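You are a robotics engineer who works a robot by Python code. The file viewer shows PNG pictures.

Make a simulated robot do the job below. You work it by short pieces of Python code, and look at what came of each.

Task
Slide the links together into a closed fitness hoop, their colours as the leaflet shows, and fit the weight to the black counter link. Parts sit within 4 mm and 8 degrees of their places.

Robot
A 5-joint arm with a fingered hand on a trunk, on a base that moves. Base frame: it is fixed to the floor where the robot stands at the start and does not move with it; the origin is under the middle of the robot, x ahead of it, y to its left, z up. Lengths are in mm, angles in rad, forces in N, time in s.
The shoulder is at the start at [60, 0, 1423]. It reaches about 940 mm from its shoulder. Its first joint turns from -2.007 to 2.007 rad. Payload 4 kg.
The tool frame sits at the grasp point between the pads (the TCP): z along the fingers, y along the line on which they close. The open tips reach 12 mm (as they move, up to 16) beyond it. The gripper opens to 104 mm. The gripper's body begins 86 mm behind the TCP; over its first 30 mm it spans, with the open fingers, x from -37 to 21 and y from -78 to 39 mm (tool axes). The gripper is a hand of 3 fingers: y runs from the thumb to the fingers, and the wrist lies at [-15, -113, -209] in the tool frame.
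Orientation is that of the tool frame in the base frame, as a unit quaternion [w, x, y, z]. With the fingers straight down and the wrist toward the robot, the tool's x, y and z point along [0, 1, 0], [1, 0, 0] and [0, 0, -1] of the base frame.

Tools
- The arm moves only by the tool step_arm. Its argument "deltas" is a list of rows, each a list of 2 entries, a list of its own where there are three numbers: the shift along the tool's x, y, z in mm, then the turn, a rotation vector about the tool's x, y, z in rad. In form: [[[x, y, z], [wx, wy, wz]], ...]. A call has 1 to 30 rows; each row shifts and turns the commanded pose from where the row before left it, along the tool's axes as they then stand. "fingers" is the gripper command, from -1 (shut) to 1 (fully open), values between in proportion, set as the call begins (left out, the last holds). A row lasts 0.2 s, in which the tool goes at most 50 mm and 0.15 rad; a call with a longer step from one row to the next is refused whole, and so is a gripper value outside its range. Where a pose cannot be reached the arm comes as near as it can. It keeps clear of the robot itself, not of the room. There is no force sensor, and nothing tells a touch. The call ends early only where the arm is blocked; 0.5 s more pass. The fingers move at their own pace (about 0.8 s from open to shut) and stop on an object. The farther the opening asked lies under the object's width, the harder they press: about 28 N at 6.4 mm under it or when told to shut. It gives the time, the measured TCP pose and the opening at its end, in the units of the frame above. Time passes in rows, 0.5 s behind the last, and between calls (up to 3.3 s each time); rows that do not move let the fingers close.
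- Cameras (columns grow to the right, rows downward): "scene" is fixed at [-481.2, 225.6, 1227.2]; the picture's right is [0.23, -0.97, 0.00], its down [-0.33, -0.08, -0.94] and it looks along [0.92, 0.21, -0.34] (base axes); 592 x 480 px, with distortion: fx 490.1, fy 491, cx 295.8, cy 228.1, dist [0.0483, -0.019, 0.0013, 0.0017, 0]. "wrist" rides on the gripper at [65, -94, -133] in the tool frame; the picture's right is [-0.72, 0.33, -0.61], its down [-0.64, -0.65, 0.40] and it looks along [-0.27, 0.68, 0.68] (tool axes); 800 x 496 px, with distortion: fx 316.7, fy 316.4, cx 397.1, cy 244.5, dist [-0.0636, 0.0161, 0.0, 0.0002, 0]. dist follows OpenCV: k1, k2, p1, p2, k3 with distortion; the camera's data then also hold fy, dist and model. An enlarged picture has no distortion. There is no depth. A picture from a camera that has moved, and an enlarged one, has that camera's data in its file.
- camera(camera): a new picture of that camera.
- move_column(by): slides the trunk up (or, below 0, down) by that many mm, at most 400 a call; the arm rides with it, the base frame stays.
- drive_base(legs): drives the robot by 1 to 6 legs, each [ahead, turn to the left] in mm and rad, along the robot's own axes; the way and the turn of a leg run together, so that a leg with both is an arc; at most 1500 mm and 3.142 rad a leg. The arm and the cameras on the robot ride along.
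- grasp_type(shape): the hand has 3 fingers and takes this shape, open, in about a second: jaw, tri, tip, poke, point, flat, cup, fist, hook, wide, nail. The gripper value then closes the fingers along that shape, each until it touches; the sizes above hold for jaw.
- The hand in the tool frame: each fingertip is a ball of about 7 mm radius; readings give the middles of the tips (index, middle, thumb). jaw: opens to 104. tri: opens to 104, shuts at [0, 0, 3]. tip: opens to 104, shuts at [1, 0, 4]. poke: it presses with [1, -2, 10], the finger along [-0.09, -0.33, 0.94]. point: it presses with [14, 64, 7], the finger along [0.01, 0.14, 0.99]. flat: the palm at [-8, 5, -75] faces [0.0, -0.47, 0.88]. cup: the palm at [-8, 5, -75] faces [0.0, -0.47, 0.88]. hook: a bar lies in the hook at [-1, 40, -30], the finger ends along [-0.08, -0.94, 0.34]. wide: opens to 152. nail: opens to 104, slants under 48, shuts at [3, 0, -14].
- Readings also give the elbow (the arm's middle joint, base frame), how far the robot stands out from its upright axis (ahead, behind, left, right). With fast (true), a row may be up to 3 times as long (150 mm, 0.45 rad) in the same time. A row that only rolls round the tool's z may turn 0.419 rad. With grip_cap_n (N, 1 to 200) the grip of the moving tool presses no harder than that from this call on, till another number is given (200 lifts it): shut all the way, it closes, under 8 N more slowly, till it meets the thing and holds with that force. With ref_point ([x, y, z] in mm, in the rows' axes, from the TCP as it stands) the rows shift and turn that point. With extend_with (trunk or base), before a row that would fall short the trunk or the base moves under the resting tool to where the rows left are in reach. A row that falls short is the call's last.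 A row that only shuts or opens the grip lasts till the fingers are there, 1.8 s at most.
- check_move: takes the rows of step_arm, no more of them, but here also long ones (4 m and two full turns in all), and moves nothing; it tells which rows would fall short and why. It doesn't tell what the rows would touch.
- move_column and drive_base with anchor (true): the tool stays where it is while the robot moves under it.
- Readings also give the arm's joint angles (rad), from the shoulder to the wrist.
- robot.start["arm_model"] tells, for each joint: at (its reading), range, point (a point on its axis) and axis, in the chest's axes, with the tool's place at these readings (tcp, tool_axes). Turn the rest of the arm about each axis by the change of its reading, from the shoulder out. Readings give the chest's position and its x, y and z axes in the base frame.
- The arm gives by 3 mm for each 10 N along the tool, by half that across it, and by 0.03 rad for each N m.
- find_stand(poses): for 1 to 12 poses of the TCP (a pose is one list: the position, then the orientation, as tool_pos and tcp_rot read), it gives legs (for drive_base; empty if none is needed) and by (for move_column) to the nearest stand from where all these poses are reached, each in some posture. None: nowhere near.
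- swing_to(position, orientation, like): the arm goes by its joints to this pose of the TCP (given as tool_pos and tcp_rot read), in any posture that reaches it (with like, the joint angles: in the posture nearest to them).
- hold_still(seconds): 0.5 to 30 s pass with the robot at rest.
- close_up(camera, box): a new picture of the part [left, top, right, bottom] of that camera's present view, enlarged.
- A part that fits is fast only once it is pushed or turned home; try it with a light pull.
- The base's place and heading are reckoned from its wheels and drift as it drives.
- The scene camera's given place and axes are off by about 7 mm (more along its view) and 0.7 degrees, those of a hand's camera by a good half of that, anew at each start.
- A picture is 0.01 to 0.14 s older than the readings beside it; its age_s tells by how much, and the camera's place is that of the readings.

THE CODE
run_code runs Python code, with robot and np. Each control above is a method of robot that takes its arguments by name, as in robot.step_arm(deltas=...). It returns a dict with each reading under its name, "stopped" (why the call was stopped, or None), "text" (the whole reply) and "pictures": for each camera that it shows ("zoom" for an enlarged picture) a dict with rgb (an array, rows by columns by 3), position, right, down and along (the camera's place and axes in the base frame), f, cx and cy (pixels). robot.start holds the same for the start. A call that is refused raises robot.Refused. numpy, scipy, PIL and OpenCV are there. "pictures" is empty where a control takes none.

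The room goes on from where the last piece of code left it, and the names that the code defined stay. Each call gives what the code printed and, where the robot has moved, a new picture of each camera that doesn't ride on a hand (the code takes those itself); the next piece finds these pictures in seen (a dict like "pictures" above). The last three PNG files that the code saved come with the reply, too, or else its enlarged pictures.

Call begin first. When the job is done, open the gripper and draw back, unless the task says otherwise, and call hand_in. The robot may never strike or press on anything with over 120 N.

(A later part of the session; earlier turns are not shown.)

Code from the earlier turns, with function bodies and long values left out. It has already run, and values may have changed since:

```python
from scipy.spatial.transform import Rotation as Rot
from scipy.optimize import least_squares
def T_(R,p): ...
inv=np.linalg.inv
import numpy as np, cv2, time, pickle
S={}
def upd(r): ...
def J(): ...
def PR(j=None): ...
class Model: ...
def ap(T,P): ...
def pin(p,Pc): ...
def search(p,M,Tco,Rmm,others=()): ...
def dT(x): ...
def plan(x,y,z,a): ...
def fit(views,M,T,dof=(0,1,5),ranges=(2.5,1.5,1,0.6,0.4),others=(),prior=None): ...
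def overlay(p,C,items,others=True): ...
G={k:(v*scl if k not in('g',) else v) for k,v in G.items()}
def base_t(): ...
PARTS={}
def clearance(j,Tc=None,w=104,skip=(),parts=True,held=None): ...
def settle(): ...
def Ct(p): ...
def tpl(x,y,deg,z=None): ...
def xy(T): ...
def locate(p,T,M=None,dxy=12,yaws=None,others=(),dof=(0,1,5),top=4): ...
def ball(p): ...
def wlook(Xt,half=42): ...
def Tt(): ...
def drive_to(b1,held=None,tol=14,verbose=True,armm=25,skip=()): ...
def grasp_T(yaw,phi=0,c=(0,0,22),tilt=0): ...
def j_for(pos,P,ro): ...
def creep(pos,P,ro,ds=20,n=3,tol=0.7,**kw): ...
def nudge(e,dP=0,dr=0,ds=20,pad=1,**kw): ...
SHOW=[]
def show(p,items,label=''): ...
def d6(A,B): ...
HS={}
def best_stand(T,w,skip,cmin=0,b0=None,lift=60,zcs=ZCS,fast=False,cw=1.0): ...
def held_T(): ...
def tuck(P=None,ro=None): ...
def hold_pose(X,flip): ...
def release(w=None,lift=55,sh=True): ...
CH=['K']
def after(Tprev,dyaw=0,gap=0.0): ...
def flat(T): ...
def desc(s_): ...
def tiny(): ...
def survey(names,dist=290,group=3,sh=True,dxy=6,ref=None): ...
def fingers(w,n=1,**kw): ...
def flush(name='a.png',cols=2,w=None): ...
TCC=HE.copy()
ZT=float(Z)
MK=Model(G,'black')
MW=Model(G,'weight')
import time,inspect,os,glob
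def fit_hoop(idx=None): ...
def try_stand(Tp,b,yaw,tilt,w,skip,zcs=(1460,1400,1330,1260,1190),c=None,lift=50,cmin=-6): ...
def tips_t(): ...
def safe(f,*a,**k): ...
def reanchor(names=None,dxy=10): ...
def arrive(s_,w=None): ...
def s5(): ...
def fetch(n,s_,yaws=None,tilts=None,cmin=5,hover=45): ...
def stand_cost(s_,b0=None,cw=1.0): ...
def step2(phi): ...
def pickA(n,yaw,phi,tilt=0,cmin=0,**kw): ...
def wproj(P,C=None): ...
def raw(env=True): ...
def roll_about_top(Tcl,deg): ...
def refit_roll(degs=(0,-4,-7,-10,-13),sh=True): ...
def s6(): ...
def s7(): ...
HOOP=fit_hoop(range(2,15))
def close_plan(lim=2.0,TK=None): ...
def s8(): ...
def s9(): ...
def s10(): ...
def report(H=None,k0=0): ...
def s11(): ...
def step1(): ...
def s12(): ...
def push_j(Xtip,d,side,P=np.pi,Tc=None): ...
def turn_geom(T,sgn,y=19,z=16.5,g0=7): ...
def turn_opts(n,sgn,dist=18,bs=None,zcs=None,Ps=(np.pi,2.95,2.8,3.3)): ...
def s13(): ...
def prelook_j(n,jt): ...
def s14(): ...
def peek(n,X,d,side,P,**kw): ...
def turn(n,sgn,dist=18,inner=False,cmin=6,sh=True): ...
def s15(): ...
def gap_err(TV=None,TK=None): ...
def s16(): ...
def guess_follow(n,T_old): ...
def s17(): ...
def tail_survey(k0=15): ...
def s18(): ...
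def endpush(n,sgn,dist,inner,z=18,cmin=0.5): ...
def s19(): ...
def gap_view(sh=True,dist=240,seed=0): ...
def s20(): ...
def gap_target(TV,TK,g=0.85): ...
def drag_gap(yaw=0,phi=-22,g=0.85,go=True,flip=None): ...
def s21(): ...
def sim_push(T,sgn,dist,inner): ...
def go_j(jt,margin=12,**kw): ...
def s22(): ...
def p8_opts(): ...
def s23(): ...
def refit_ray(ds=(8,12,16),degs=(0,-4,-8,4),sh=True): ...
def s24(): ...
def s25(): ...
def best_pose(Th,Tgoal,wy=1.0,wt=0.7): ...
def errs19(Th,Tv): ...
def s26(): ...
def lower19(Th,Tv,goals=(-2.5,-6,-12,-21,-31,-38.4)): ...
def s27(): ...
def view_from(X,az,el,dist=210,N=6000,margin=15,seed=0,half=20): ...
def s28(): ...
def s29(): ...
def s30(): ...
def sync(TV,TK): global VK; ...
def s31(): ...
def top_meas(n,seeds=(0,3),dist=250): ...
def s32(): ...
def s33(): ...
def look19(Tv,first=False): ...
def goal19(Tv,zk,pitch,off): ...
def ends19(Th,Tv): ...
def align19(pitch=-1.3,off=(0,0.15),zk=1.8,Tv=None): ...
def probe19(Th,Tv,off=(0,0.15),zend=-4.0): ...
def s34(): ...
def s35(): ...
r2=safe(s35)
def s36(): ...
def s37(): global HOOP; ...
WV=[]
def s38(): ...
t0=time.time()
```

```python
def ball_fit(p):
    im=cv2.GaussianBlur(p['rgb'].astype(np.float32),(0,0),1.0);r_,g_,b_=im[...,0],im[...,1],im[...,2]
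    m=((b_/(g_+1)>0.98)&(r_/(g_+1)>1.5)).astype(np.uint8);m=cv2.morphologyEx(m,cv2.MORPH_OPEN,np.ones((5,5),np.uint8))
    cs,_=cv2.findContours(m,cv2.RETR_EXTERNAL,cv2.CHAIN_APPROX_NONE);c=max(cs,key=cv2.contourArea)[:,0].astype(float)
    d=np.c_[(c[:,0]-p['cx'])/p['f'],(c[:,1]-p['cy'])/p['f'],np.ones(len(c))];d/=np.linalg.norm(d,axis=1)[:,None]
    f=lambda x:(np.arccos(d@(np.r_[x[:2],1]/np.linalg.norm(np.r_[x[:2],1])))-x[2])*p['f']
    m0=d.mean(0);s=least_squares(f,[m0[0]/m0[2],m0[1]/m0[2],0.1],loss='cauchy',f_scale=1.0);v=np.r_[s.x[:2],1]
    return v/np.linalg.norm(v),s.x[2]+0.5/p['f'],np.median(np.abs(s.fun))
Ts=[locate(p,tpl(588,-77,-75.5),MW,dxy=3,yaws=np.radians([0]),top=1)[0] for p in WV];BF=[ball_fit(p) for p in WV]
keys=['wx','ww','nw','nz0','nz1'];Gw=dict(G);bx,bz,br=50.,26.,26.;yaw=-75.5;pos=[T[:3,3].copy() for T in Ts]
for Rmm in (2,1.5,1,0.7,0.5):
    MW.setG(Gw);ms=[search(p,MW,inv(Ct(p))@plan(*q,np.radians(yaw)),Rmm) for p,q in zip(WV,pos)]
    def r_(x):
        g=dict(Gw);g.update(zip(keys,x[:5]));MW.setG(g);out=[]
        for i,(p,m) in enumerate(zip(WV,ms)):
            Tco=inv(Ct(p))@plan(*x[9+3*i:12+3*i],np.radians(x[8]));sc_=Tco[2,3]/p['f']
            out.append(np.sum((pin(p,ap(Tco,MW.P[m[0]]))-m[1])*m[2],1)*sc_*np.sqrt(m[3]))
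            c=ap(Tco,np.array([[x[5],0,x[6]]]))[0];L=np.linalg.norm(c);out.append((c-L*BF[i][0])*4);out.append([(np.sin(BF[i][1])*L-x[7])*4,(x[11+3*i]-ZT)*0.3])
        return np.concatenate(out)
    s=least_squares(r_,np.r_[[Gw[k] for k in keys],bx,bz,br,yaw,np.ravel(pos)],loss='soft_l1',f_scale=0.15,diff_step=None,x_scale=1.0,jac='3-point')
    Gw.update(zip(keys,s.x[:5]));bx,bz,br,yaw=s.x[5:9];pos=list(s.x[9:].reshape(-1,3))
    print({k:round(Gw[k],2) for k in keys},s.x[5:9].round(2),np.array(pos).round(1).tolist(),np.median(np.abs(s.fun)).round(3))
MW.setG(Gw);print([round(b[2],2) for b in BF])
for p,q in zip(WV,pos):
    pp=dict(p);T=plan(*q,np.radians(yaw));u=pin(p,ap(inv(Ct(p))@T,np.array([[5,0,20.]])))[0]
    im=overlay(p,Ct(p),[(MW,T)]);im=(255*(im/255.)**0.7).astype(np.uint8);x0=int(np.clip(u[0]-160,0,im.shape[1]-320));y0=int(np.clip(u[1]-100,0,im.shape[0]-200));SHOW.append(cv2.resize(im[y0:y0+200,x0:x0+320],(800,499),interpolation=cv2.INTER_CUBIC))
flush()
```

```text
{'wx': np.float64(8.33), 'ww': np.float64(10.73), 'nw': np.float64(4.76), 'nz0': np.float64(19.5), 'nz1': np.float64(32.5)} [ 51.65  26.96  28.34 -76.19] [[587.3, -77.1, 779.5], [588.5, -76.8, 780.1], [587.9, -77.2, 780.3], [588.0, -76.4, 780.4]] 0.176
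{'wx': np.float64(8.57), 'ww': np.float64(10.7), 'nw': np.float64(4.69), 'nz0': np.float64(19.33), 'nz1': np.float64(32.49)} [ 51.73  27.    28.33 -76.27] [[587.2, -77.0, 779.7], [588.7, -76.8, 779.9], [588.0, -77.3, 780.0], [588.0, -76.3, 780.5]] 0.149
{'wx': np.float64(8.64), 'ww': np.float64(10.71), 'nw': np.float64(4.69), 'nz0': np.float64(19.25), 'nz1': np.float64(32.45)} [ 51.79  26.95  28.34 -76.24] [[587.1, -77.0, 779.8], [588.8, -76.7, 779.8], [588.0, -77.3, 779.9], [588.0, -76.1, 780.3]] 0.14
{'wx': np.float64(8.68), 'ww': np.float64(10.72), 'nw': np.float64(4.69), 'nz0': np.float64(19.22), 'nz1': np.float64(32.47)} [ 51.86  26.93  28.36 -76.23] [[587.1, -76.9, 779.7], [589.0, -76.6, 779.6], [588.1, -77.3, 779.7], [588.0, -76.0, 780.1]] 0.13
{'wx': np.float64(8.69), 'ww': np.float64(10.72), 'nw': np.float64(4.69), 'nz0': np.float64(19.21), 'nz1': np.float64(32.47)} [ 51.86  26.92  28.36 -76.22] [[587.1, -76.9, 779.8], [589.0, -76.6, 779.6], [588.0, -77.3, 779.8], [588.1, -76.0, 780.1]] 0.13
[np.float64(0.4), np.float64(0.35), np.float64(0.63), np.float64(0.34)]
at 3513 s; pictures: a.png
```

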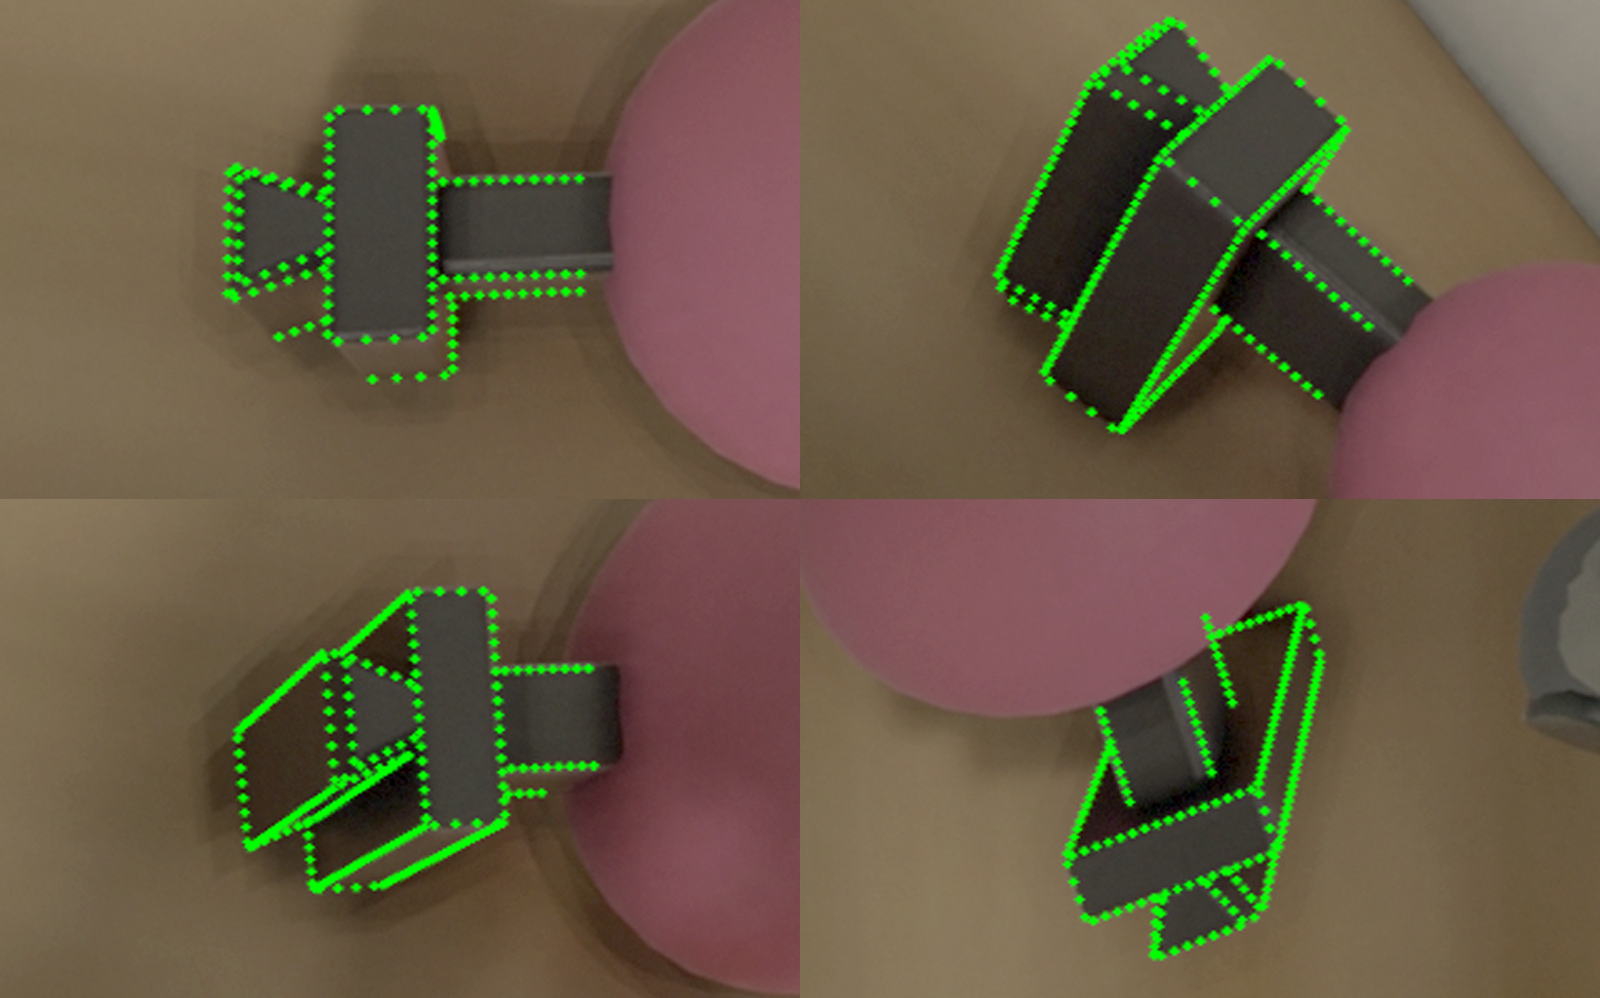

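```python
G.update({k:float(Gw[k]) for k in keys})
src='''
BC=np.array([51.9,0,25.9]);BR=np.array([28.4,28.4,25.9])
class WModel(Model):
    def __init__(s,G):
        Model.__init__(s,G,'weight',step=1.0);s.P0,s.D0,s.W0=s.P.copy(),s.D.copy(),s.W.copy();F=[]
        pt=lambda a,b:BC+0.96*BR*np.array([np.cos(a)*np.cos(b),np.sin(a)*np.cos(b),np.sin(b)])
        A=np.linspace(0,2*np.pi,11);B=np.linspace(-np.pi/2,np.pi/2,6)
        for a0,a1 in zip(A[:-1],A[1:]):
            for b0,b1 in zip(B[:-1],B[1:]): F+=[(pt(a0,b0),pt(a1,b0),pt(a1,b1)),(pt(a0,b0),pt(a1,b1),pt(a0,b1))]
        s.F=np.concatenate([s.F,np.array(F)])
    def aim(s,Tco,wb=0.5):
        o=(inv(Tco)[:3,3]-BC)/BR;L=np.linalg.norm(o);n=o/L;u=np.cross(n,[1,0,0.]);u/=np.linalg.norm(u);v=np.cross(n,u);t=np.linspace(0,2*np.pi,90,endpoint=False)[:,None]
        P=BC+BR*(n/L+np.sqrt(1-1/L**2)*(u*np.cos(t)+v*np.sin(t)));D=BR*(v*np.cos(t)-u*np.sin(t));D/=np.linalg.norm(D,axis=1)[:,None]
        s.P=np.vstack([s.P0,P]);s.D=np.vstack([s.D0,D]);s.W=np.r_[s.W0,np.full(len(P),wb)]
MW=WModel(G)
'''
open('lib31.py','w').write(src);exec(src)
for p in WV:
    T=tpl(588,-76.8,-76.2);MW.aim(inv(Ct(p))@T);T,q=fit([(p,Ct(p))],MW,T);T6,q6=fit([(p,Ct(p))],MW,T,dof=range(6),ranges=(1,.6,.4));print(xy(T).round(2),q,d6(T,T6).round(2),q6['q']);show(p,[(MW,T)])
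PARTS['WT']=tpl(588,-76.8,-76.2)
def wt_goal(TK=None,gap=1.0): return (PARTS['K'] if TK is None else TK)@plan(G['kx']+gap,0,0,0)
for tilt in (0,10,16):
  for phi in (-20,-10,0,10):
    Tg=grasp_T(90,phi,(51,0,25.9),tilt)
    a=best_stand(PARTS['WT']@Tg,74,('WT',),cmin=0,zcs=(1400,1330));s_=best_stand(wt_goal()@Tg,70,('K',),cmin=0,zcs=(1400,))
    print(tilt,phi,'pick',desc(a) if a else None,'| ins',desc(s_) if s_ else None,'cam',(Tg@TCC)[:3,3].round())
flush()
```

```text
[587.4  -76.93 780.38 -75.18] {'q': 0.54, 'rms': 0.13, 'n': 136} [ 0.09 -0.09  1.72  0.57 -0.03 -0.39] 0.58
[588.16 -77.   780.38 -76.4 ] {'q': 0.58, 'rms': 0.142, 'n': 212} [ 0.13 -0.85  1.18  1.81 -0.05  0.24] 0.64
[587.92 -77.13 780.38 -76.61] {'q': 0.56, 'rms': 0.127, 'n': 232} [ 0.05  0.07 -0.48  0.    0.69  0.17] 0.57
[588.13 -76.17 780.38 -77.  ] {'q': 0.49, 'rms': 0.142, 'n': 151} [-0.63  0.41 -1.04 -0.05 -0.04 -0.09] 0.51
0 -20 pick [  8. -19.   0.] zc1400 f0 s415 cl20(back) c2 | ins [-236. -130.    0.] zc1400 f0 s265 cl51(P1) c5 cam [-54. -94. 130.]
0 -10 pick [   9. -137.    0.] zc1400 f0 s415 cl18(back) c0 | ins [-276. -208.    0.] zc1400 f0 s265 cl55(P1) c6 cam [-34. -94. 147.]
0 0 pick [   1. -273.    0.] zc1400 f0 s445 cl16(back) c6 | ins [-309. -300.    0.] zc1400 f0 s265 cl58(P1) c8 cam [-12. -94. 160.]
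0 10 pick None | ins [-307. -348.  -50.] zc1400 f0 s265 cl59(P1) c11 cam [ 12. -94. 169.]
10 -20 pick [11. 46.  0.] zc1400 f0 s460 cl13(back) c11 | ins [-181. -119.    0.] zc1400 f0 s265 cl49(P1) c4 cam [-54. -75. 145.]
10 -10 pick [  2. -96.   0.] zc1400 f0 s460 cl11(back) c11 | ins [-230. -203.    0.] zc1400 f0 s265 cl55(P1) c5 cam [-34. -72. 161.]
10 0 pick [   9. -271.    0.] zc1400 f0 s475 cl9(back) c16 | ins [-272. -310.    0.] zc1400 f0 s265 cl58(P1) c7 cam [-12. -70. 174.]
10 10 pick None | ins [-263. -370.  -60.] zc1400 f0 s265 cl59(P1) c18 cam [ 12. -68. 183.]
16 -20 pick [  8. 113.   0.] zc1400 f0 s505 cl10(back) c18 | ins [-138. -108.    0.] zc1400 f0 s265 cl48(P1) c3 cam [-54. -62. 152.]
16 -10 pick [ 14. -56.   0.] zc1400 f0 s475 cl7(back) c17 | ins [-196. -194.    0.] zc1400 f0 s265 cl55(P1) c4 cam [-34. -57. 168.]
16 0 pick [   4. -272.    0.] zc1400 f0 s505 cl6(back) c21 | ins [-248. -317.    0.] zc1400 f0 s265 cl58(P1) c6 cam [-12. -54. 181.]
16 10 pick None | ins None cam [ 12. -51. 189.]
at 3513 s; pictures: a.png
```

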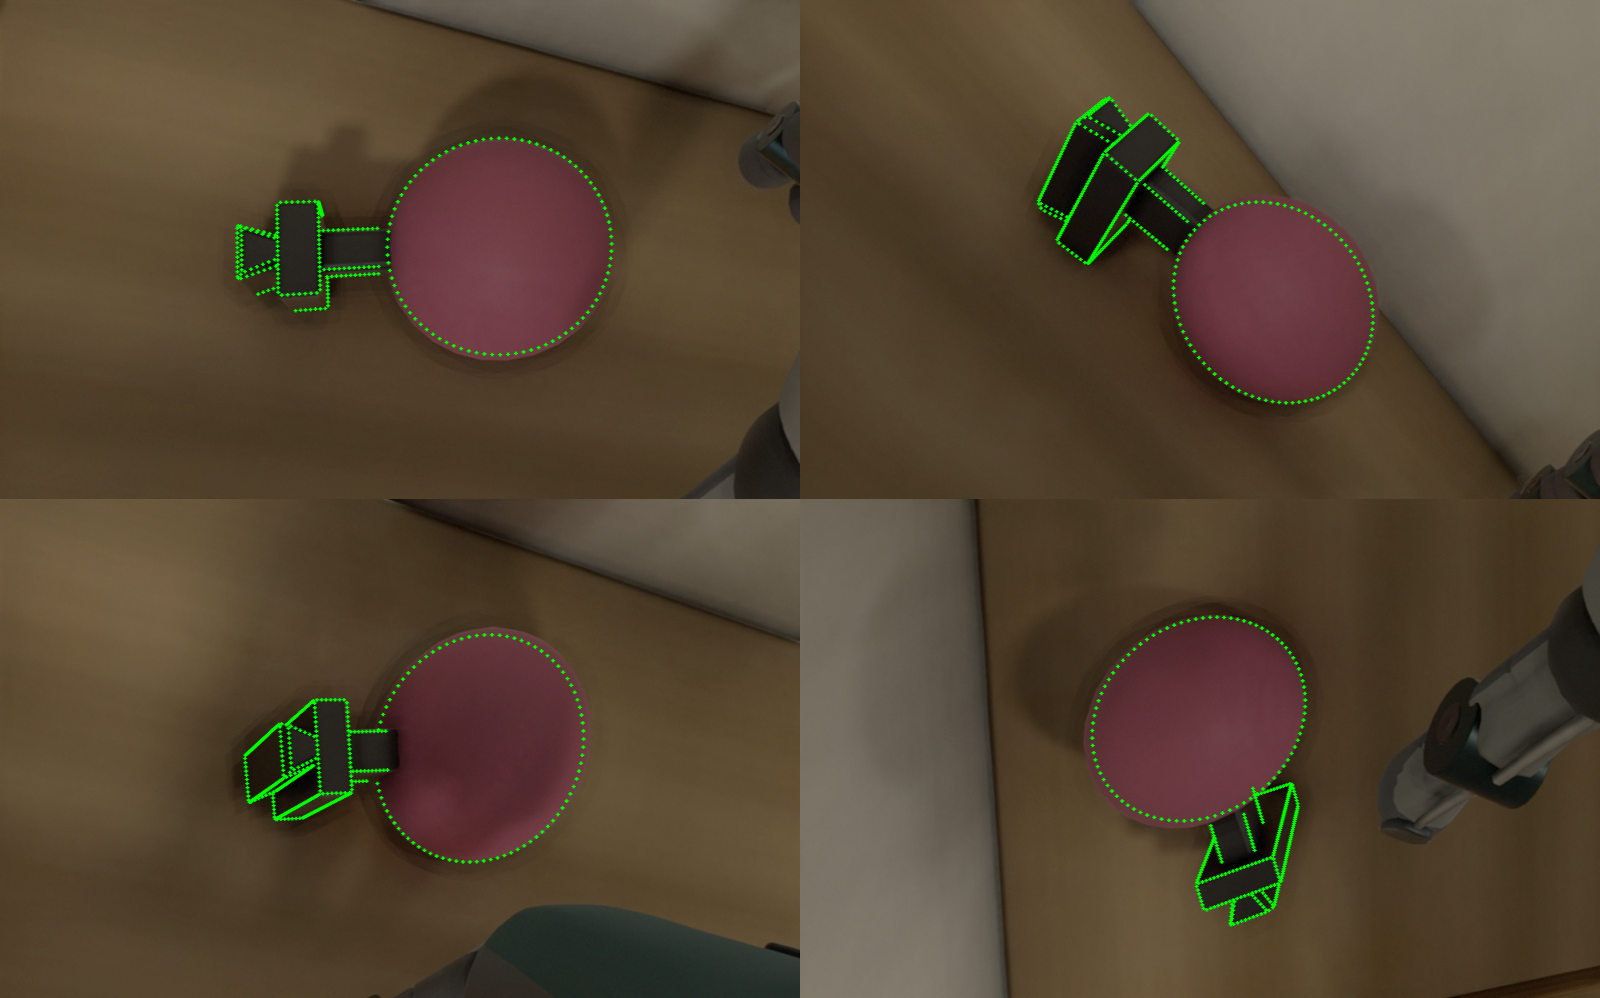

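```python
M0=Model(G,'weight',step=1.0);Gw=dict(G);bx,bz,br=51.9,27.,28.3;rot=np.array([-76.2,0,0]);pos=[np.array([588,-76.8,ZT]) for p in WV]
RT=lambda q,r:T_(Rot.from_euler('ZYX',r,degrees=True).as_matrix(),q)
for Rmm in (1.5,1,0.7,0.5,0.4):
    M0.setG(Gw);ms=[search(p,M0,inv(Ct(p))@RT(q,rot),Rmm,) for p,q in zip(WV,pos)]
    def r_(x):
        g=dict(Gw);g.update(zip(keys,x[:5]));M0.setG(g);out=[]
        for i,(p,m) in enumerate(zip(WV,ms)):
            Tco=inv(Ct(p))@RT(x[11+3*i:14+3*i],x[8:11]);sc_=Tco[2,3]/p['f']
            out.append(np.sum((pin(p,ap(Tco,M0.P[m[0]]))-m[1])*m[2],1)*sc_*np.sqrt(m[3]))
            c=ap(Tco,np.array([[x[5],0,x[6]]]))[0];L=np.linalg.norm(c);out.append((c-L*BF[i][0])*3);out.append([(np.sin(BF[i][1])*L-x[7])*3,(x[13+3*i]-ZT)*0.1])
        return np.concatenate(out)
    s=least_squares(r_,np.r_[[Gw[k] for k in keys],bx,bz,br,rot,np.ravel(pos)],loss='soft_l1',f_scale=0.15,jac='3-point')
    Gw.update(zip(keys,s.x[:5]));bx,bz,br=s.x[5:8];rot=s.x[8:11];pos=list(s.x[11:].reshape(-1,3))
print({k:round(Gw[k],2) for k in keys},s.x[5:11].round(2),np.array(pos).round(1).tolist(),np.median(np.abs(s.fun)).round(3))
print('ball centre height',[round(ap(RT(q,rot),np.array([[bx,0,bz]]))[0][2]-q[2],2) for q in pos])
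tiny()
```

```text
{'wx': np.float64(8.73), 'ww': np.float64(10.76), 'nw': np.float64(4.68), 'nz0': np.float64(19.18), 'nz1': np.float64(32.58)} [ 52.06  26.87  28.48 -76.18  -0.01   0.2 ] [[587.9, -76.6, 778.7], [589.5, -76.4, 779.2], [588.3, -77.5, 779.1], [588.3, -75.3, 779.3]] 0.129
ball centre height [np.float64(26.88), np.float64(26.88), np.float64(26.88), np.float64(26.88)]
at 3513 s; pictures: a.png
```

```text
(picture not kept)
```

```python
G.update({k:float(Gw[k]) for k in keys})
src=open('lib31.py').read().replace("BC=np.array([51.9,0,25.9]);BR=np.array([28.4,28.4,25.9])","BC=np.array([52.0,0,26.9]);BR=np.array([28.4,28.4,28.4])")
src+='''
def wmeas(T,dxy=6,dof=(0,1,5),sh=False,half=50,others=()):
    p=wlook(ap(T,np.array([[18,0,22.]]))[0],half);C=Ct(p);MW.aim(inv(C)@T)
    if dxy: T,q=locate(p,T,MW,dxy=dxy,yaws=np.radians([-3,0,3]),top=2,others=others);MW.aim(inv(C)@T)
    T,q=fit([(p,C)],MW,T,dof=dof,ranges=(1.5,1,.6,.4),others=others)
    if sh: show(p,[(MW,T)],'WT')
    return T,q,p
'''
open('lib31.py','w').write(src);exec(src)
def s39(tilt=4,c=(51.3,0,26.5),w=72):
    fingers(w)
    def pose():
        s=try_stand(PARTS['WT'],base_t(),90,tilt,w,('WT',),zcs=(S['chest position'][2],),c=c)[0];return s,PARTS['WT']@grasp_T(90,s['phi'],c,tilt)
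    s,T=pose();print(s['phi'],desc(s))
    go_j(j_for(T[:3,3]+[0,0,60],s['P'],s['ro']),margin=10);settle()
    T2,q,p=wmeas(PARTS['WT'],dxy=8,sh=True);print(xy(T2),q);PARTS['WT']=T2;s,T=pose()
    creep(T[:3,3]+[0,0,30],s['P'],s['ro'],n=1);T2,q,p=wmeas(PARTS['WT'],dxy=3);print(xy(T2),q);PARTS['WT']=T2;s,T=pose();print(s['cl'])
    creep(T[:3,3],s['P'],s['ro'],ds=8,n=3,tol=0.8)
    T2,q,p=wmeas(PARTS['WT'],dxy=3,sh=True);print(xy(T2),q,ap(inv(T2),tips_t()).round(1));PARTS['WT']=T2
    T6,q,p=wmeas(T2,dxy=0,dof=range(6));print('6dof',d6(T2,T6).round(2),q)
safe(s39);flush()
```

```text
-9.57804013787037 [  10. -130.    0.] zc1398 f0 s429 cl15(back) c4
[587.088 -76.015 780.382 -76.819] {'q': 0.54, 'rms': 0.123, 'n': 232}
[587.776 -76.494 780.382 -76.996] {'q': 0.54, 'rms': 0.126, 'n': 224}
(16.07777610716289, 'back')
[587.878 -76.044 780.382 -77.273] {'q': 0.59, 'rms': 0.119, 'n': 220} [[ 44.8  44.6  20.5]
 [ 61.1  44.7  23.7]
 [ 51.3 -42.2  29.2]]
6dof [ 0.5   1.87 -3.08 -1.59  0.48  0.93] {'q': 0.67, 'rms': 0.109, 'n': 241}
at 3528 s; pictures: scene, a.png
```

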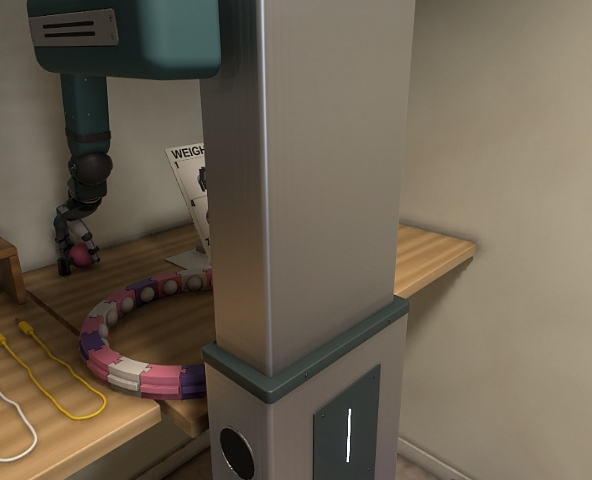

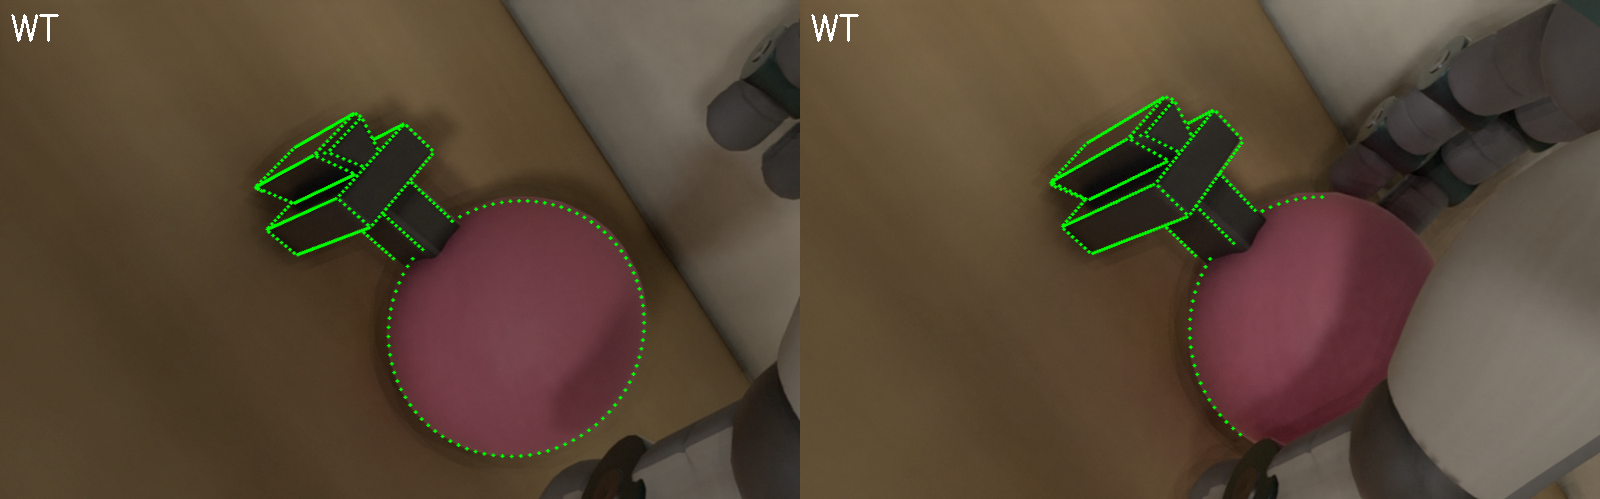

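```python
M0=Model(G,'weight',step=1.0)
ps=[wlook(ap(PARTS['WT'],np.array([[18,0,22.]]))[0],h) for h in (46,50,54)]
Tw=tpl(587.9,-76.2,-76.3)
Tw,q=fit([(p,Ct(p)) for p in ps],M0,Tw,dof=(0,1));print(xy(Tw),q)
T3,q=fit([(p,Ct(p)) for p in ps],M0,Tw,dof=(0,1,5));print(xy(T3),q)
T6,q=fit([(p,Ct(p)) for p in ps],M0,Tw,dof=range(6),ranges=(1,.6,.4));print('plate only 6dof',d6(Tw,T6).round(2),q)
p=ps[1];Tco=inv(Ct(p))@Tw;n0=len(MW.P0)
for it in range(4):
    MW.aim(Tco);i,uv,nn,cf,wa=search(p,MW,Tco,(3,2,1.2,0.8)[it]);k=(i>=n0)&(cf>0.05)
    f=lambda x:np.r_[np.sum((pin(p,ap(Tco,MW.P[i[k]]+x))-uv[k])*nn[k],1)*Tco[2,3]/p['f'],x*0.15]
    s=least_squares(f,np.zeros(3),loss='soft_l1',f_scale=0.2);BC=BC+s.x;print(BC.round(2),k.sum(),np.abs(s.fun).mean().round(2))
MW=WModel(G);T6,q,p=wmeas(Tw,dxy=0,dof=range(6),sh=True);print('6dof',d6(Tw,T6).round(2),q)
PARTS['WT']=Tw
flush()
```

```text
[587.686 -75.962 780.382 -76.3  ] {'q': 0.58, 'rms': 0.134, 'n': 613}
[587.836 -76.02  780.382 -76.847] {'q': 0.59, 'rms': 0.123, 'n': 623}
plate only 6dof [ 0.59  1.8  -2.72 -1.29  0.25 -0.12] {'q': 0.7, 'rms': 0.106, 'n': 695}
[50.39 -1.57 29.02] 30 0.23
[50.31 -1.63 29.11] 30 0.12
[50.34 -1.54 28.92] 30 0.07
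[50.35 -1.54 28.9 ] 30 0.07
6dof [ 0.54  1.65 -2.38 -1.23  0.11 -0.56] {'q': 0.68, 'rms': 0.109, 'n': 252}
at 3528 s; pictures: a.png
```

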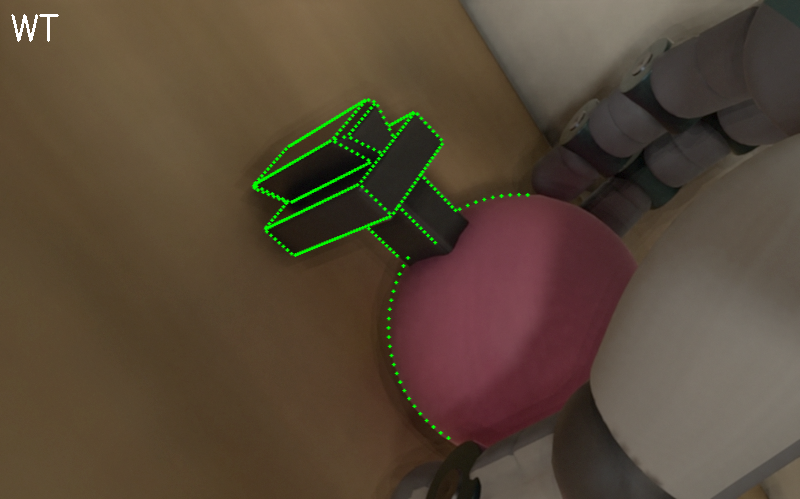

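```python
Tw=tpl(587.75,-76.0,-76.4);bs_=[]
for h in (44,47,50,53):
    T6,q,p=wmeas(Tw,dxy=0,dof=range(6),half=h);T6,q=fit([(p,Ct(p))],MW,T6,dof=range(6),ranges=(.6,.4,.4));D=inv(Tw)@T6;bs_.append(np.r_[D[:3,3],Rot.from_matrix(D[:3,:3]).as_rotvec()]);print(d6(Tw,T6).round(2),q['q'])
WB=dT(np.mean(bs_,0))
src='''
def whold(Tcl,p=None,others=(),ranges=(2,1.2,.7,.4,.4),sh=False):
    """pose of the held weight in the camera, the view's bias taken out"""
    C=Tt()@TCC
    if p is None: p=wlook(ap(C@Tcl,np.array([[18,0,22.]]))[0],48)
    T=Tcl@WB;MW.aim(T);T,q=fit([(p,np.eye(4))],MW,T,dof=range(6),ranges=ranges,others=others)
    if sh: show(p,[(MW,Ct(p)@T)],'WT held')
    return T@inv(WB),q,p
def wd6(A,B):
    """change of the weight: shift of the tenon's foot, shift of the ball, turn"""
    D=inv(A)@B;return np.r_[ap(D,np.array([[-4,0,0.]]))[0]-[-4,0,0],ap(D,np.array([[52,0,27.]]))[0]-[52,0,27],np.degrees(Rot.from_matrix(D[:3,:3]).as_rotvec())]
'''
open('lib31.py','a').write(src);exec(src)
def s40():
    Tcl0=inv(Tt()@TCC)@Tw
    for ws in (64,60): upd(robot.step_arm(deltas=[[[0,0,0],[0,0,0]]],fingers=ws/52-1,grip_cap_n=18))
    fingers(0,grip_cap_n=18);Tcl,q,p=whold(Tcl0,ranges=(4,3,2,1.2,.7,.4),sh=True);print(S['grip_width'],wd6(Tcl0,Tcl).round(1),q)
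    HS.update(n='WT',Tcl=Tcl,w=72,last=PARTS.pop('WT'));z0=Tt()[2,3]
    nudge([0,0,8],ds=4);T2,q,p=whold(Tcl,ranges=(4,3,2,1.2,.7,.4),sh=True);print(S['grip_width'],wd6(Tcl,T2).round(1),q,Tt()[2,3]-z0);HS['Tcl']=T2
    upd(robot.hold_still(seconds=4));T3,q,p=whold(T2);print(S['grip_width'],wd6(T2,T3).round(1),q);HS['Tcl']=T3
    Th=Tt()@held_T();print(Th[:3,3].round(1),Rot.from_matrix(Th[:3,:3]).as_euler('ZYX',degrees=True).round(1),ap(inv(Th),tips_t()).round(1).tolist())
safe(s40);flush()
```

```text
[ 0.51  1.61 -2.47 -1.15  0.03 -0.45] 0.71
[ 0.5   1.57 -2.34 -1.24  0.18 -0.39] 0.66
[ 0.51  1.49 -2.06 -1.33  0.81 -0.28] 0.66
[ 0.53  1.69 -2.61 -1.26  0.14 -0.41] 0.69
50.2 [ 0.4  1.5  0.   0.4  2.1  0.   0.5 -0.   0.9] {'q': 0.64, 'rms': 0.104, 'n': 234}
48.6 [-0.3 -1.6  0.  -0.  -0.1 -0.6  0.1  0.7  1.5] {'q': 0.66, 'rms': 0.127, 'n': 239} 8.171108822723568
48.6 [-0.1  0.4 -0.2 -0.3 -0.1  0.3  0.2 -0.4 -0.5] {'q': 0.66, 'rms': 0.109, 'n': 238}
[588.8 -77.4 788.1] [-74.5   0.2   0.8] [[45.4, 31.3, 21.9], [63.6, 30.5, 25.0], [49.6, -33.2, 28.8]]
at 3536 s; pictures: scene, a.png
```

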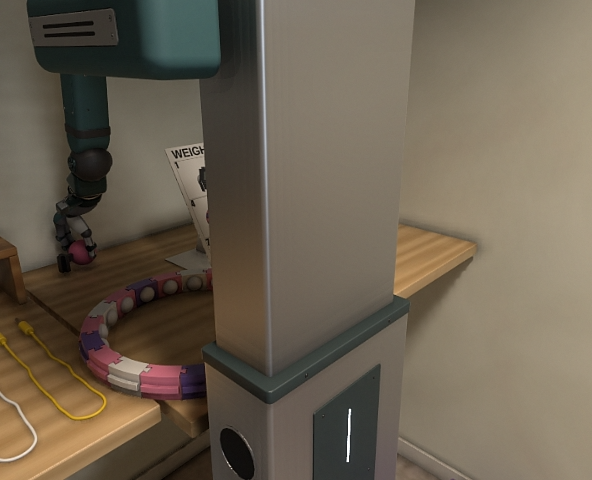

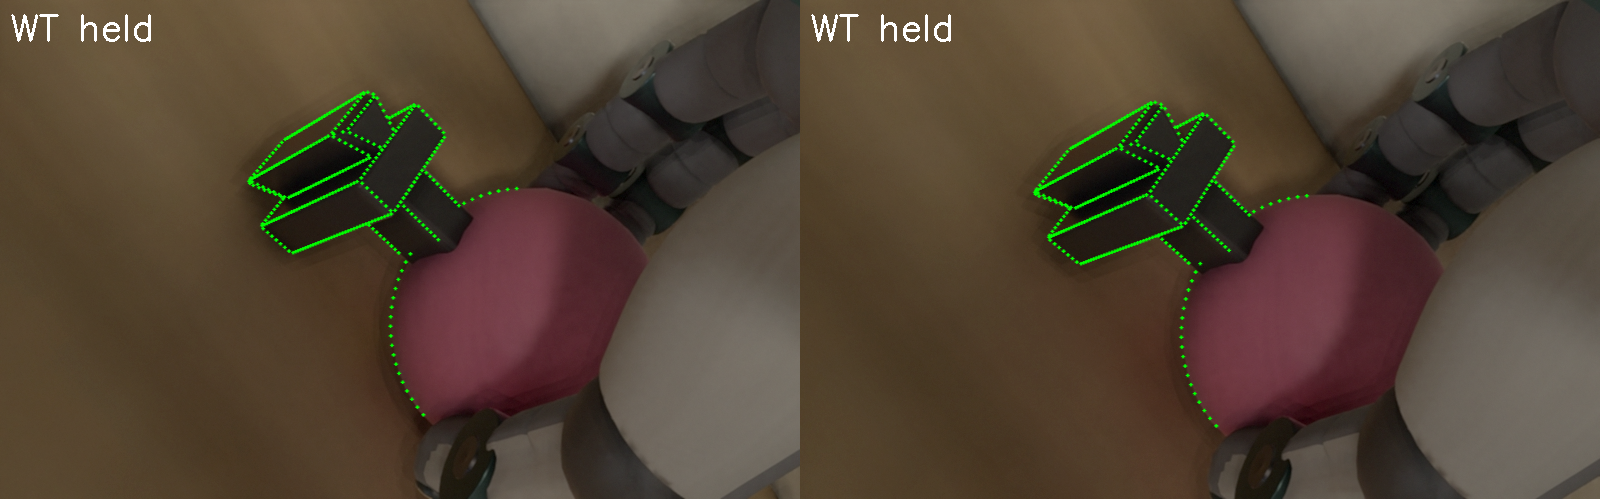

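```python
import inspect, os
import re
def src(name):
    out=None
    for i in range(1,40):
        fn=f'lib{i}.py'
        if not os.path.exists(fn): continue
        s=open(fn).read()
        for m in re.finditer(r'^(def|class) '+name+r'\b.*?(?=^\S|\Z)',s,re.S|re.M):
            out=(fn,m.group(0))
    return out
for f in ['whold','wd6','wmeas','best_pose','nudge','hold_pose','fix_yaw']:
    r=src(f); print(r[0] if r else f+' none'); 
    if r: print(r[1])
```

```text
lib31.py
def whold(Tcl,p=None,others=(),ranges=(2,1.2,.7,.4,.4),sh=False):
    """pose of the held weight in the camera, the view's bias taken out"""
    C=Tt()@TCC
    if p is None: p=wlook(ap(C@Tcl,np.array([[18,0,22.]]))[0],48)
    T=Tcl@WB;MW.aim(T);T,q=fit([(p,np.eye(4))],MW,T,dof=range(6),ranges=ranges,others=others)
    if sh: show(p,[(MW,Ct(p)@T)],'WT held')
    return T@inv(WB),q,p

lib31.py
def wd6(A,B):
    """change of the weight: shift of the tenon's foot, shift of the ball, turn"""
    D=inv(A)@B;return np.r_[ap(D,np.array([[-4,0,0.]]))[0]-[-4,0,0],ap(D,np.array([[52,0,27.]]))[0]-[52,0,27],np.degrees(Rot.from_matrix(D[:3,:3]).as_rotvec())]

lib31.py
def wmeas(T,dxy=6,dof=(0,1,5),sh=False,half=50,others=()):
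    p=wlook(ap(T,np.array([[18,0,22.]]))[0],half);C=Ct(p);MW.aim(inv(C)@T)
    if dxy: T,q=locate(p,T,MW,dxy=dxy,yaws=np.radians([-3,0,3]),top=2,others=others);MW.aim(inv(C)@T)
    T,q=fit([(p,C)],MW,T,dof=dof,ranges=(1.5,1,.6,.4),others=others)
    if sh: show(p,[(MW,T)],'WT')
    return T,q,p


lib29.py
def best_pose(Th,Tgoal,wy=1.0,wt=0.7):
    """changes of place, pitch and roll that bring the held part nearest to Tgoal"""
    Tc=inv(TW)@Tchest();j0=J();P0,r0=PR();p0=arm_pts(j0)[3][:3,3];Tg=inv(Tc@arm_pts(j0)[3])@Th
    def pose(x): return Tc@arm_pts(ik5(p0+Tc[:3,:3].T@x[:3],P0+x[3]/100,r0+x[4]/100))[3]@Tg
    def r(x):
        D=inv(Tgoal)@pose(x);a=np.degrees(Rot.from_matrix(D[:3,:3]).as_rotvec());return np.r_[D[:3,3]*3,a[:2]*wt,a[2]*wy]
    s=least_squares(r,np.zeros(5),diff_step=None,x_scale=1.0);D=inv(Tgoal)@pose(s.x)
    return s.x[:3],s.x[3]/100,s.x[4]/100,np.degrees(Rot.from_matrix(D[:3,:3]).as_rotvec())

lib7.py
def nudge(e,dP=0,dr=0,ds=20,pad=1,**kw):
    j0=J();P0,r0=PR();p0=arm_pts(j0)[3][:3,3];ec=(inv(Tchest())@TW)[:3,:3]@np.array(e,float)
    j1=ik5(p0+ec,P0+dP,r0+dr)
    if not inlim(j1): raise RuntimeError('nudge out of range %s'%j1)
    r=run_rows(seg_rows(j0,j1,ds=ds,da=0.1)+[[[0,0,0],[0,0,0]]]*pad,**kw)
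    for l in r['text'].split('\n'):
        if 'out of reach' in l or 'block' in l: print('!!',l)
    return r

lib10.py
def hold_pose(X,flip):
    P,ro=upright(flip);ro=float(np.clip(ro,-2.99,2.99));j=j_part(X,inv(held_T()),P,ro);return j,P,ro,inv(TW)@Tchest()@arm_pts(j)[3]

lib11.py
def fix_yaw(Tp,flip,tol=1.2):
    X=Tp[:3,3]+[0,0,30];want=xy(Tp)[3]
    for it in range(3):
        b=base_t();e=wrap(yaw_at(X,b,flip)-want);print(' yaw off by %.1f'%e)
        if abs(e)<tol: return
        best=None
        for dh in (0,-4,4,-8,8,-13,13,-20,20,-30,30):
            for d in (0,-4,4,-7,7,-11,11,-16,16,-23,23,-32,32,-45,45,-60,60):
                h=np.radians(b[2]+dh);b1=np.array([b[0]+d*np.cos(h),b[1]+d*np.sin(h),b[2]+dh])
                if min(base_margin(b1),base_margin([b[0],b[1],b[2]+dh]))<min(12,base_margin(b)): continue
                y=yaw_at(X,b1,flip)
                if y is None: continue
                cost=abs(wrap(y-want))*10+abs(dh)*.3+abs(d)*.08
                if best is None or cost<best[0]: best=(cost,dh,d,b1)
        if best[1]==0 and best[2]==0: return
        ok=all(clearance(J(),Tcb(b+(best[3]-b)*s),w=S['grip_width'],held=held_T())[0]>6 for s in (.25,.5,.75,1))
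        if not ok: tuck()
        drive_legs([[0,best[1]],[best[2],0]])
at 3536 s; pictures: none, as the robot has not moved
```

```python
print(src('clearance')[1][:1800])
def step1():
    T0_=HS['Tcl'].copy()
    nudge([-4,0,25],ds=10);nudge([-10,0,35],ds=15);settle()
    T,q,p=whold(HS['Tcl'],sh=True);print(q,wd6(T0_,T).round(2))
    if q['q']>0.4: HS['Tcl']=T
    print('weight',xy(Tt()@held_T()).round(1),'w',S['grip_width'])
    s_=best_stand(wt_goal()@inv(held_T()),70,('K',),zcs=(1400,));print(s_)
    return s_
sW=safe(step1);flush()
```

```text
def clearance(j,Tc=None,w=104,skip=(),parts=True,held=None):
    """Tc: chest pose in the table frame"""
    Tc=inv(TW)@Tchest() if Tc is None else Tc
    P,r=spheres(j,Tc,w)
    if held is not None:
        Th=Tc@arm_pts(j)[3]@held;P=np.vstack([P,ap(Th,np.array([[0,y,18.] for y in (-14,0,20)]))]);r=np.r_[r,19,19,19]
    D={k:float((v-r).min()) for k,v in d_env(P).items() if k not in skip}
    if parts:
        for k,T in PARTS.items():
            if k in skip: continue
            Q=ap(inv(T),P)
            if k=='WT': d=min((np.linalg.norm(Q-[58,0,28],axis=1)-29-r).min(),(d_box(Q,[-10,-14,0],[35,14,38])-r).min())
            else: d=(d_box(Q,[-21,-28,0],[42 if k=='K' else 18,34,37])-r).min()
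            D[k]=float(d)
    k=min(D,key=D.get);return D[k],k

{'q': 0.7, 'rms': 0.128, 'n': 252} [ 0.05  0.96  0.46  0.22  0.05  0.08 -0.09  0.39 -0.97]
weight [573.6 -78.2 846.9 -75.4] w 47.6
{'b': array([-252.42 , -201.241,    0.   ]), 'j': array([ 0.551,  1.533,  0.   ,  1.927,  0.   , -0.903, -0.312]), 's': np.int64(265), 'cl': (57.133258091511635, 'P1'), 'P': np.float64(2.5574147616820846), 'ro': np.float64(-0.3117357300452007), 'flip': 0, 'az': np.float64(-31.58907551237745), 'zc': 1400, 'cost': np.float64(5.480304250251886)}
at 3538 s; pictures: scene, a.png
```

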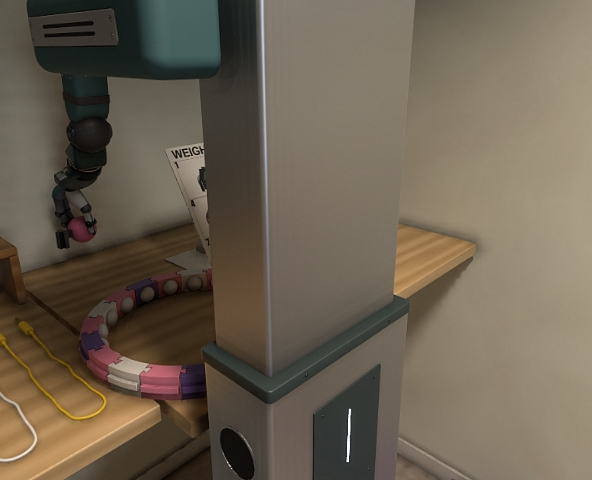

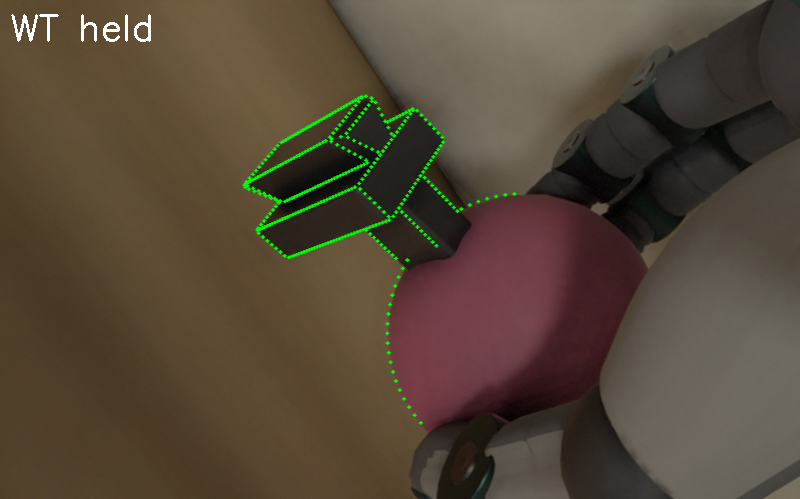

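```python
s=src('clearance')[1].replace("""Th=Tc@arm_pts(j)[3]@held;P=np.vstack([P,ap(Th,np.array([[0,y,18.] for y in (-14,0,20)]))]);r=np.r_[r,19,19,19]""",
"""Th=Tc@arm_pts(j)[3]@held
        if HS.get('n')=='WT': P=np.vstack([P,ap(Th,np.array([[0,0,12.],[0,0,26.],[52,0,27.]]))]);r=np.r_[r,17,17,29]
        else: P=np.vstack([P,ap(Th,np.array([[0,y,18.] for y in (-14,0,20)]))]);r=np.r_[r,19,19,19]""")
open('lib32.py','w').write(s);exec(s)
print('WT' in PARTS, clearance(J(),w=50,held=held_T()))
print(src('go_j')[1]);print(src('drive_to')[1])
```

```text
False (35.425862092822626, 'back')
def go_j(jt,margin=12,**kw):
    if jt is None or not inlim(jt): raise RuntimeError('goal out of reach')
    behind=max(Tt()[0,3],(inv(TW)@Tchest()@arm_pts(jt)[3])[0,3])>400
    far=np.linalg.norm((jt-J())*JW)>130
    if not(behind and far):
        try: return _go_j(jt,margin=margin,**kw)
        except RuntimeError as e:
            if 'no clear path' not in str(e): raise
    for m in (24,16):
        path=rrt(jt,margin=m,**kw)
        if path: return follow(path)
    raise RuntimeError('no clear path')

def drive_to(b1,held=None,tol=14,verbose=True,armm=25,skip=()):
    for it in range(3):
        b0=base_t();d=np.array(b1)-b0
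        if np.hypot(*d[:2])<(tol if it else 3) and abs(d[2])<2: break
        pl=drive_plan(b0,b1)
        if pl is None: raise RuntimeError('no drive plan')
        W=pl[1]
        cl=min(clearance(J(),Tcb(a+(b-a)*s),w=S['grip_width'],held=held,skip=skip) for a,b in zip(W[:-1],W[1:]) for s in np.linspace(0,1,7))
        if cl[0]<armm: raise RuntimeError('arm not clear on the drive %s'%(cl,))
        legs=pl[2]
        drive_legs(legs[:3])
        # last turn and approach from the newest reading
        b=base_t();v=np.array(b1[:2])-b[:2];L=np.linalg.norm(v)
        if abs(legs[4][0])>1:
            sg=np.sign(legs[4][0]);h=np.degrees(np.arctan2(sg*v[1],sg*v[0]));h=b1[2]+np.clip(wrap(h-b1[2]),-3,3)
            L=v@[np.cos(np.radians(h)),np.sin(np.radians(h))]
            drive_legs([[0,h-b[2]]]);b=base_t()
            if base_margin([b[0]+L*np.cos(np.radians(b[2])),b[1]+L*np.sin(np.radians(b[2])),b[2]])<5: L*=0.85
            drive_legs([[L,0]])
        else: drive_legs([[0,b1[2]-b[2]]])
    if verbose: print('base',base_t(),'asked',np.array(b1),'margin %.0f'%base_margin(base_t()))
at 3538 s; pictures: none, as the robot has not moved
```

```python
def chk(sh=False):
    T0_=HS['Tcl'].copy();settle()
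    T,q,p=whold(HS['Tcl'],sh=sh);print(' held',q,wd6(T0_,T).round(2),'w',S['grip_width'])
    if q['q']>0.45: HS['Tcl']=T
    Th=Tt()@held_T();print(' weight',xy(Th).round(1),'tilt',np.degrees(Th[2,:2]).round(1))
    return q
def step2():
    print(PR(),J().round(3))
    tuck();chk(True)
safe(step2);flush()
```

```text
(np.float64(2.551), np.float64(-0.29)) [ 0.003  1.339  0.     1.688  0.    -0.476 -0.29 ]
 held {'q': 0.65, 'rms': 0.103, 'n': 228} [ 0.25 -0.89  0.33  0.19 -0.65  0.46  1.03 -0.14  0.74] w 47.5
 weight [259.  -82.4 866.6 -75.6] tilt [-0.   1.7]
at 3543 s; pictures: scene, a.png
```

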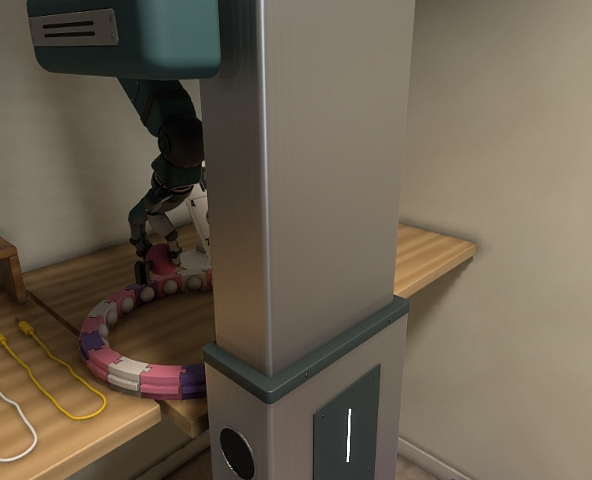

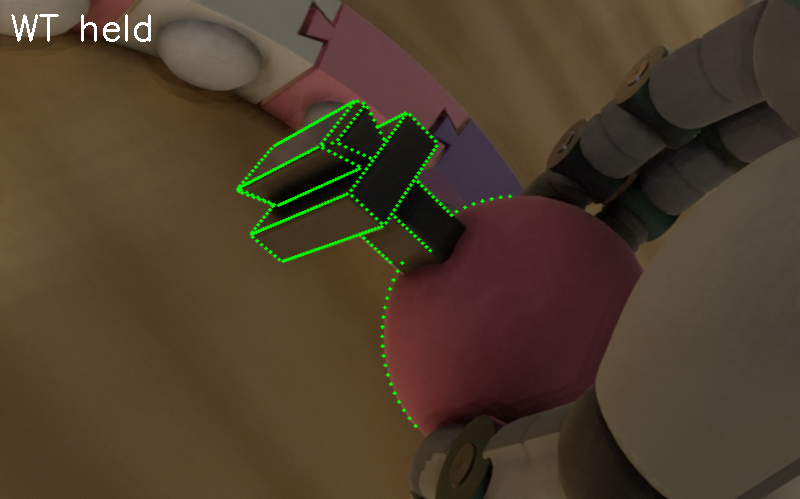

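```python
def step3():
    global sW
    sW=best_stand(wt_goal()@inv(held_T()),70,('K',),zcs=(1400,));print(sW['b'],sW['cl'],sW['P'],sW['ro'])
    drive_to(sW['b'],held=held_T(),armm=15);chk(True)
safe(step3);flush()
```

```text
[-245.03  -197.891    0.   ] (57.812045867686464, 'P1') 2.5752732845757533 -0.31671563165496963
base [-239.242 -203.121   -0.516] asked [-245.03  -197.891    0.   ] margin 189
 held {'q': 0.71, 'rms': 0.115, 'n': 255} [ 0.07 -0.19  0.06  0.08  0.18  0.05 -0.53  0.01  0.12] w 47.5
 weight [  10.9 -159.2  866.2  -76. ] tilt [0.  1.1]
at 3548 s; pictures: scene, a.png
```

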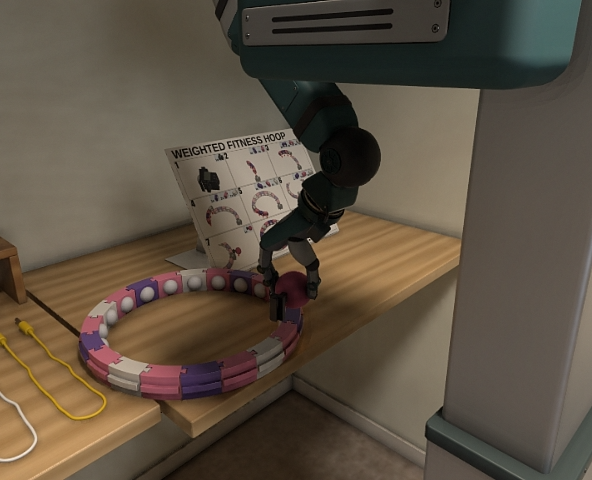

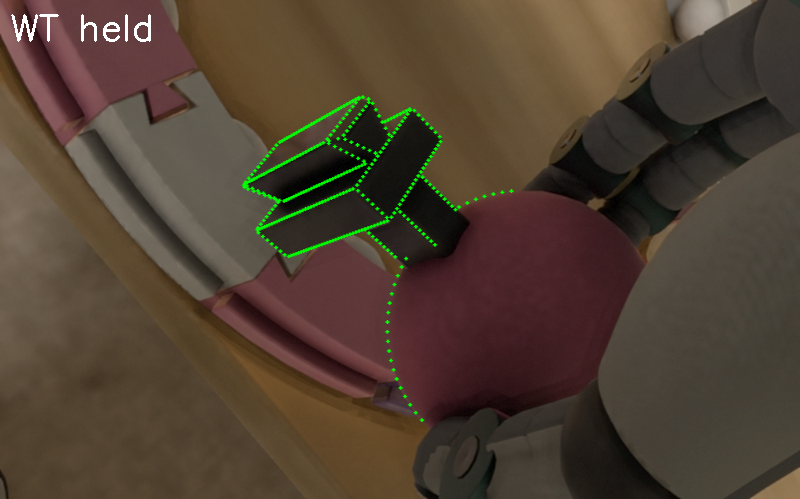

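```python
def step4():
    Tg=wt_goal();X=(Tg@plan(15,0,0,0))[:3,3]
    go_j(hold_pose([X[0],X[1],ZT+65],0)[0],held=held_T(),margin=10);chk()
    reanchor(['K','P8','P1'])
    p=wlook(wt_goal()[:3,3]+[0,0,45],85)
    Th=Tt()@held_T();MW.aim(HS['Tcl']@WB)
    show(p,[],'raw');show(p,[(MK,PARTS['K']),(MW,Th@WB)],'hover')
    print(xy(PARTS['K']),xy(Th))
safe(step4);flush()
```

```text
held {'q': 0.66, 'rms': 0.112, 'n': 234} [ 0.2   0.32 -0.54  0.14  0.06 -0.42  0.11 -0.13 -0.21] w 47.7
 weight [ 129.6 -355.   844.7 -108.5] tilt [0.1 0.2]
 anchored on K [ 3.5 -0.8 -0.6] 0.67
[ 143.584 -302.606  780.382 -105.824] [ 126.556 -354.388  844.713 -107.953]
at 3551 s; pictures: scene, a.png
```

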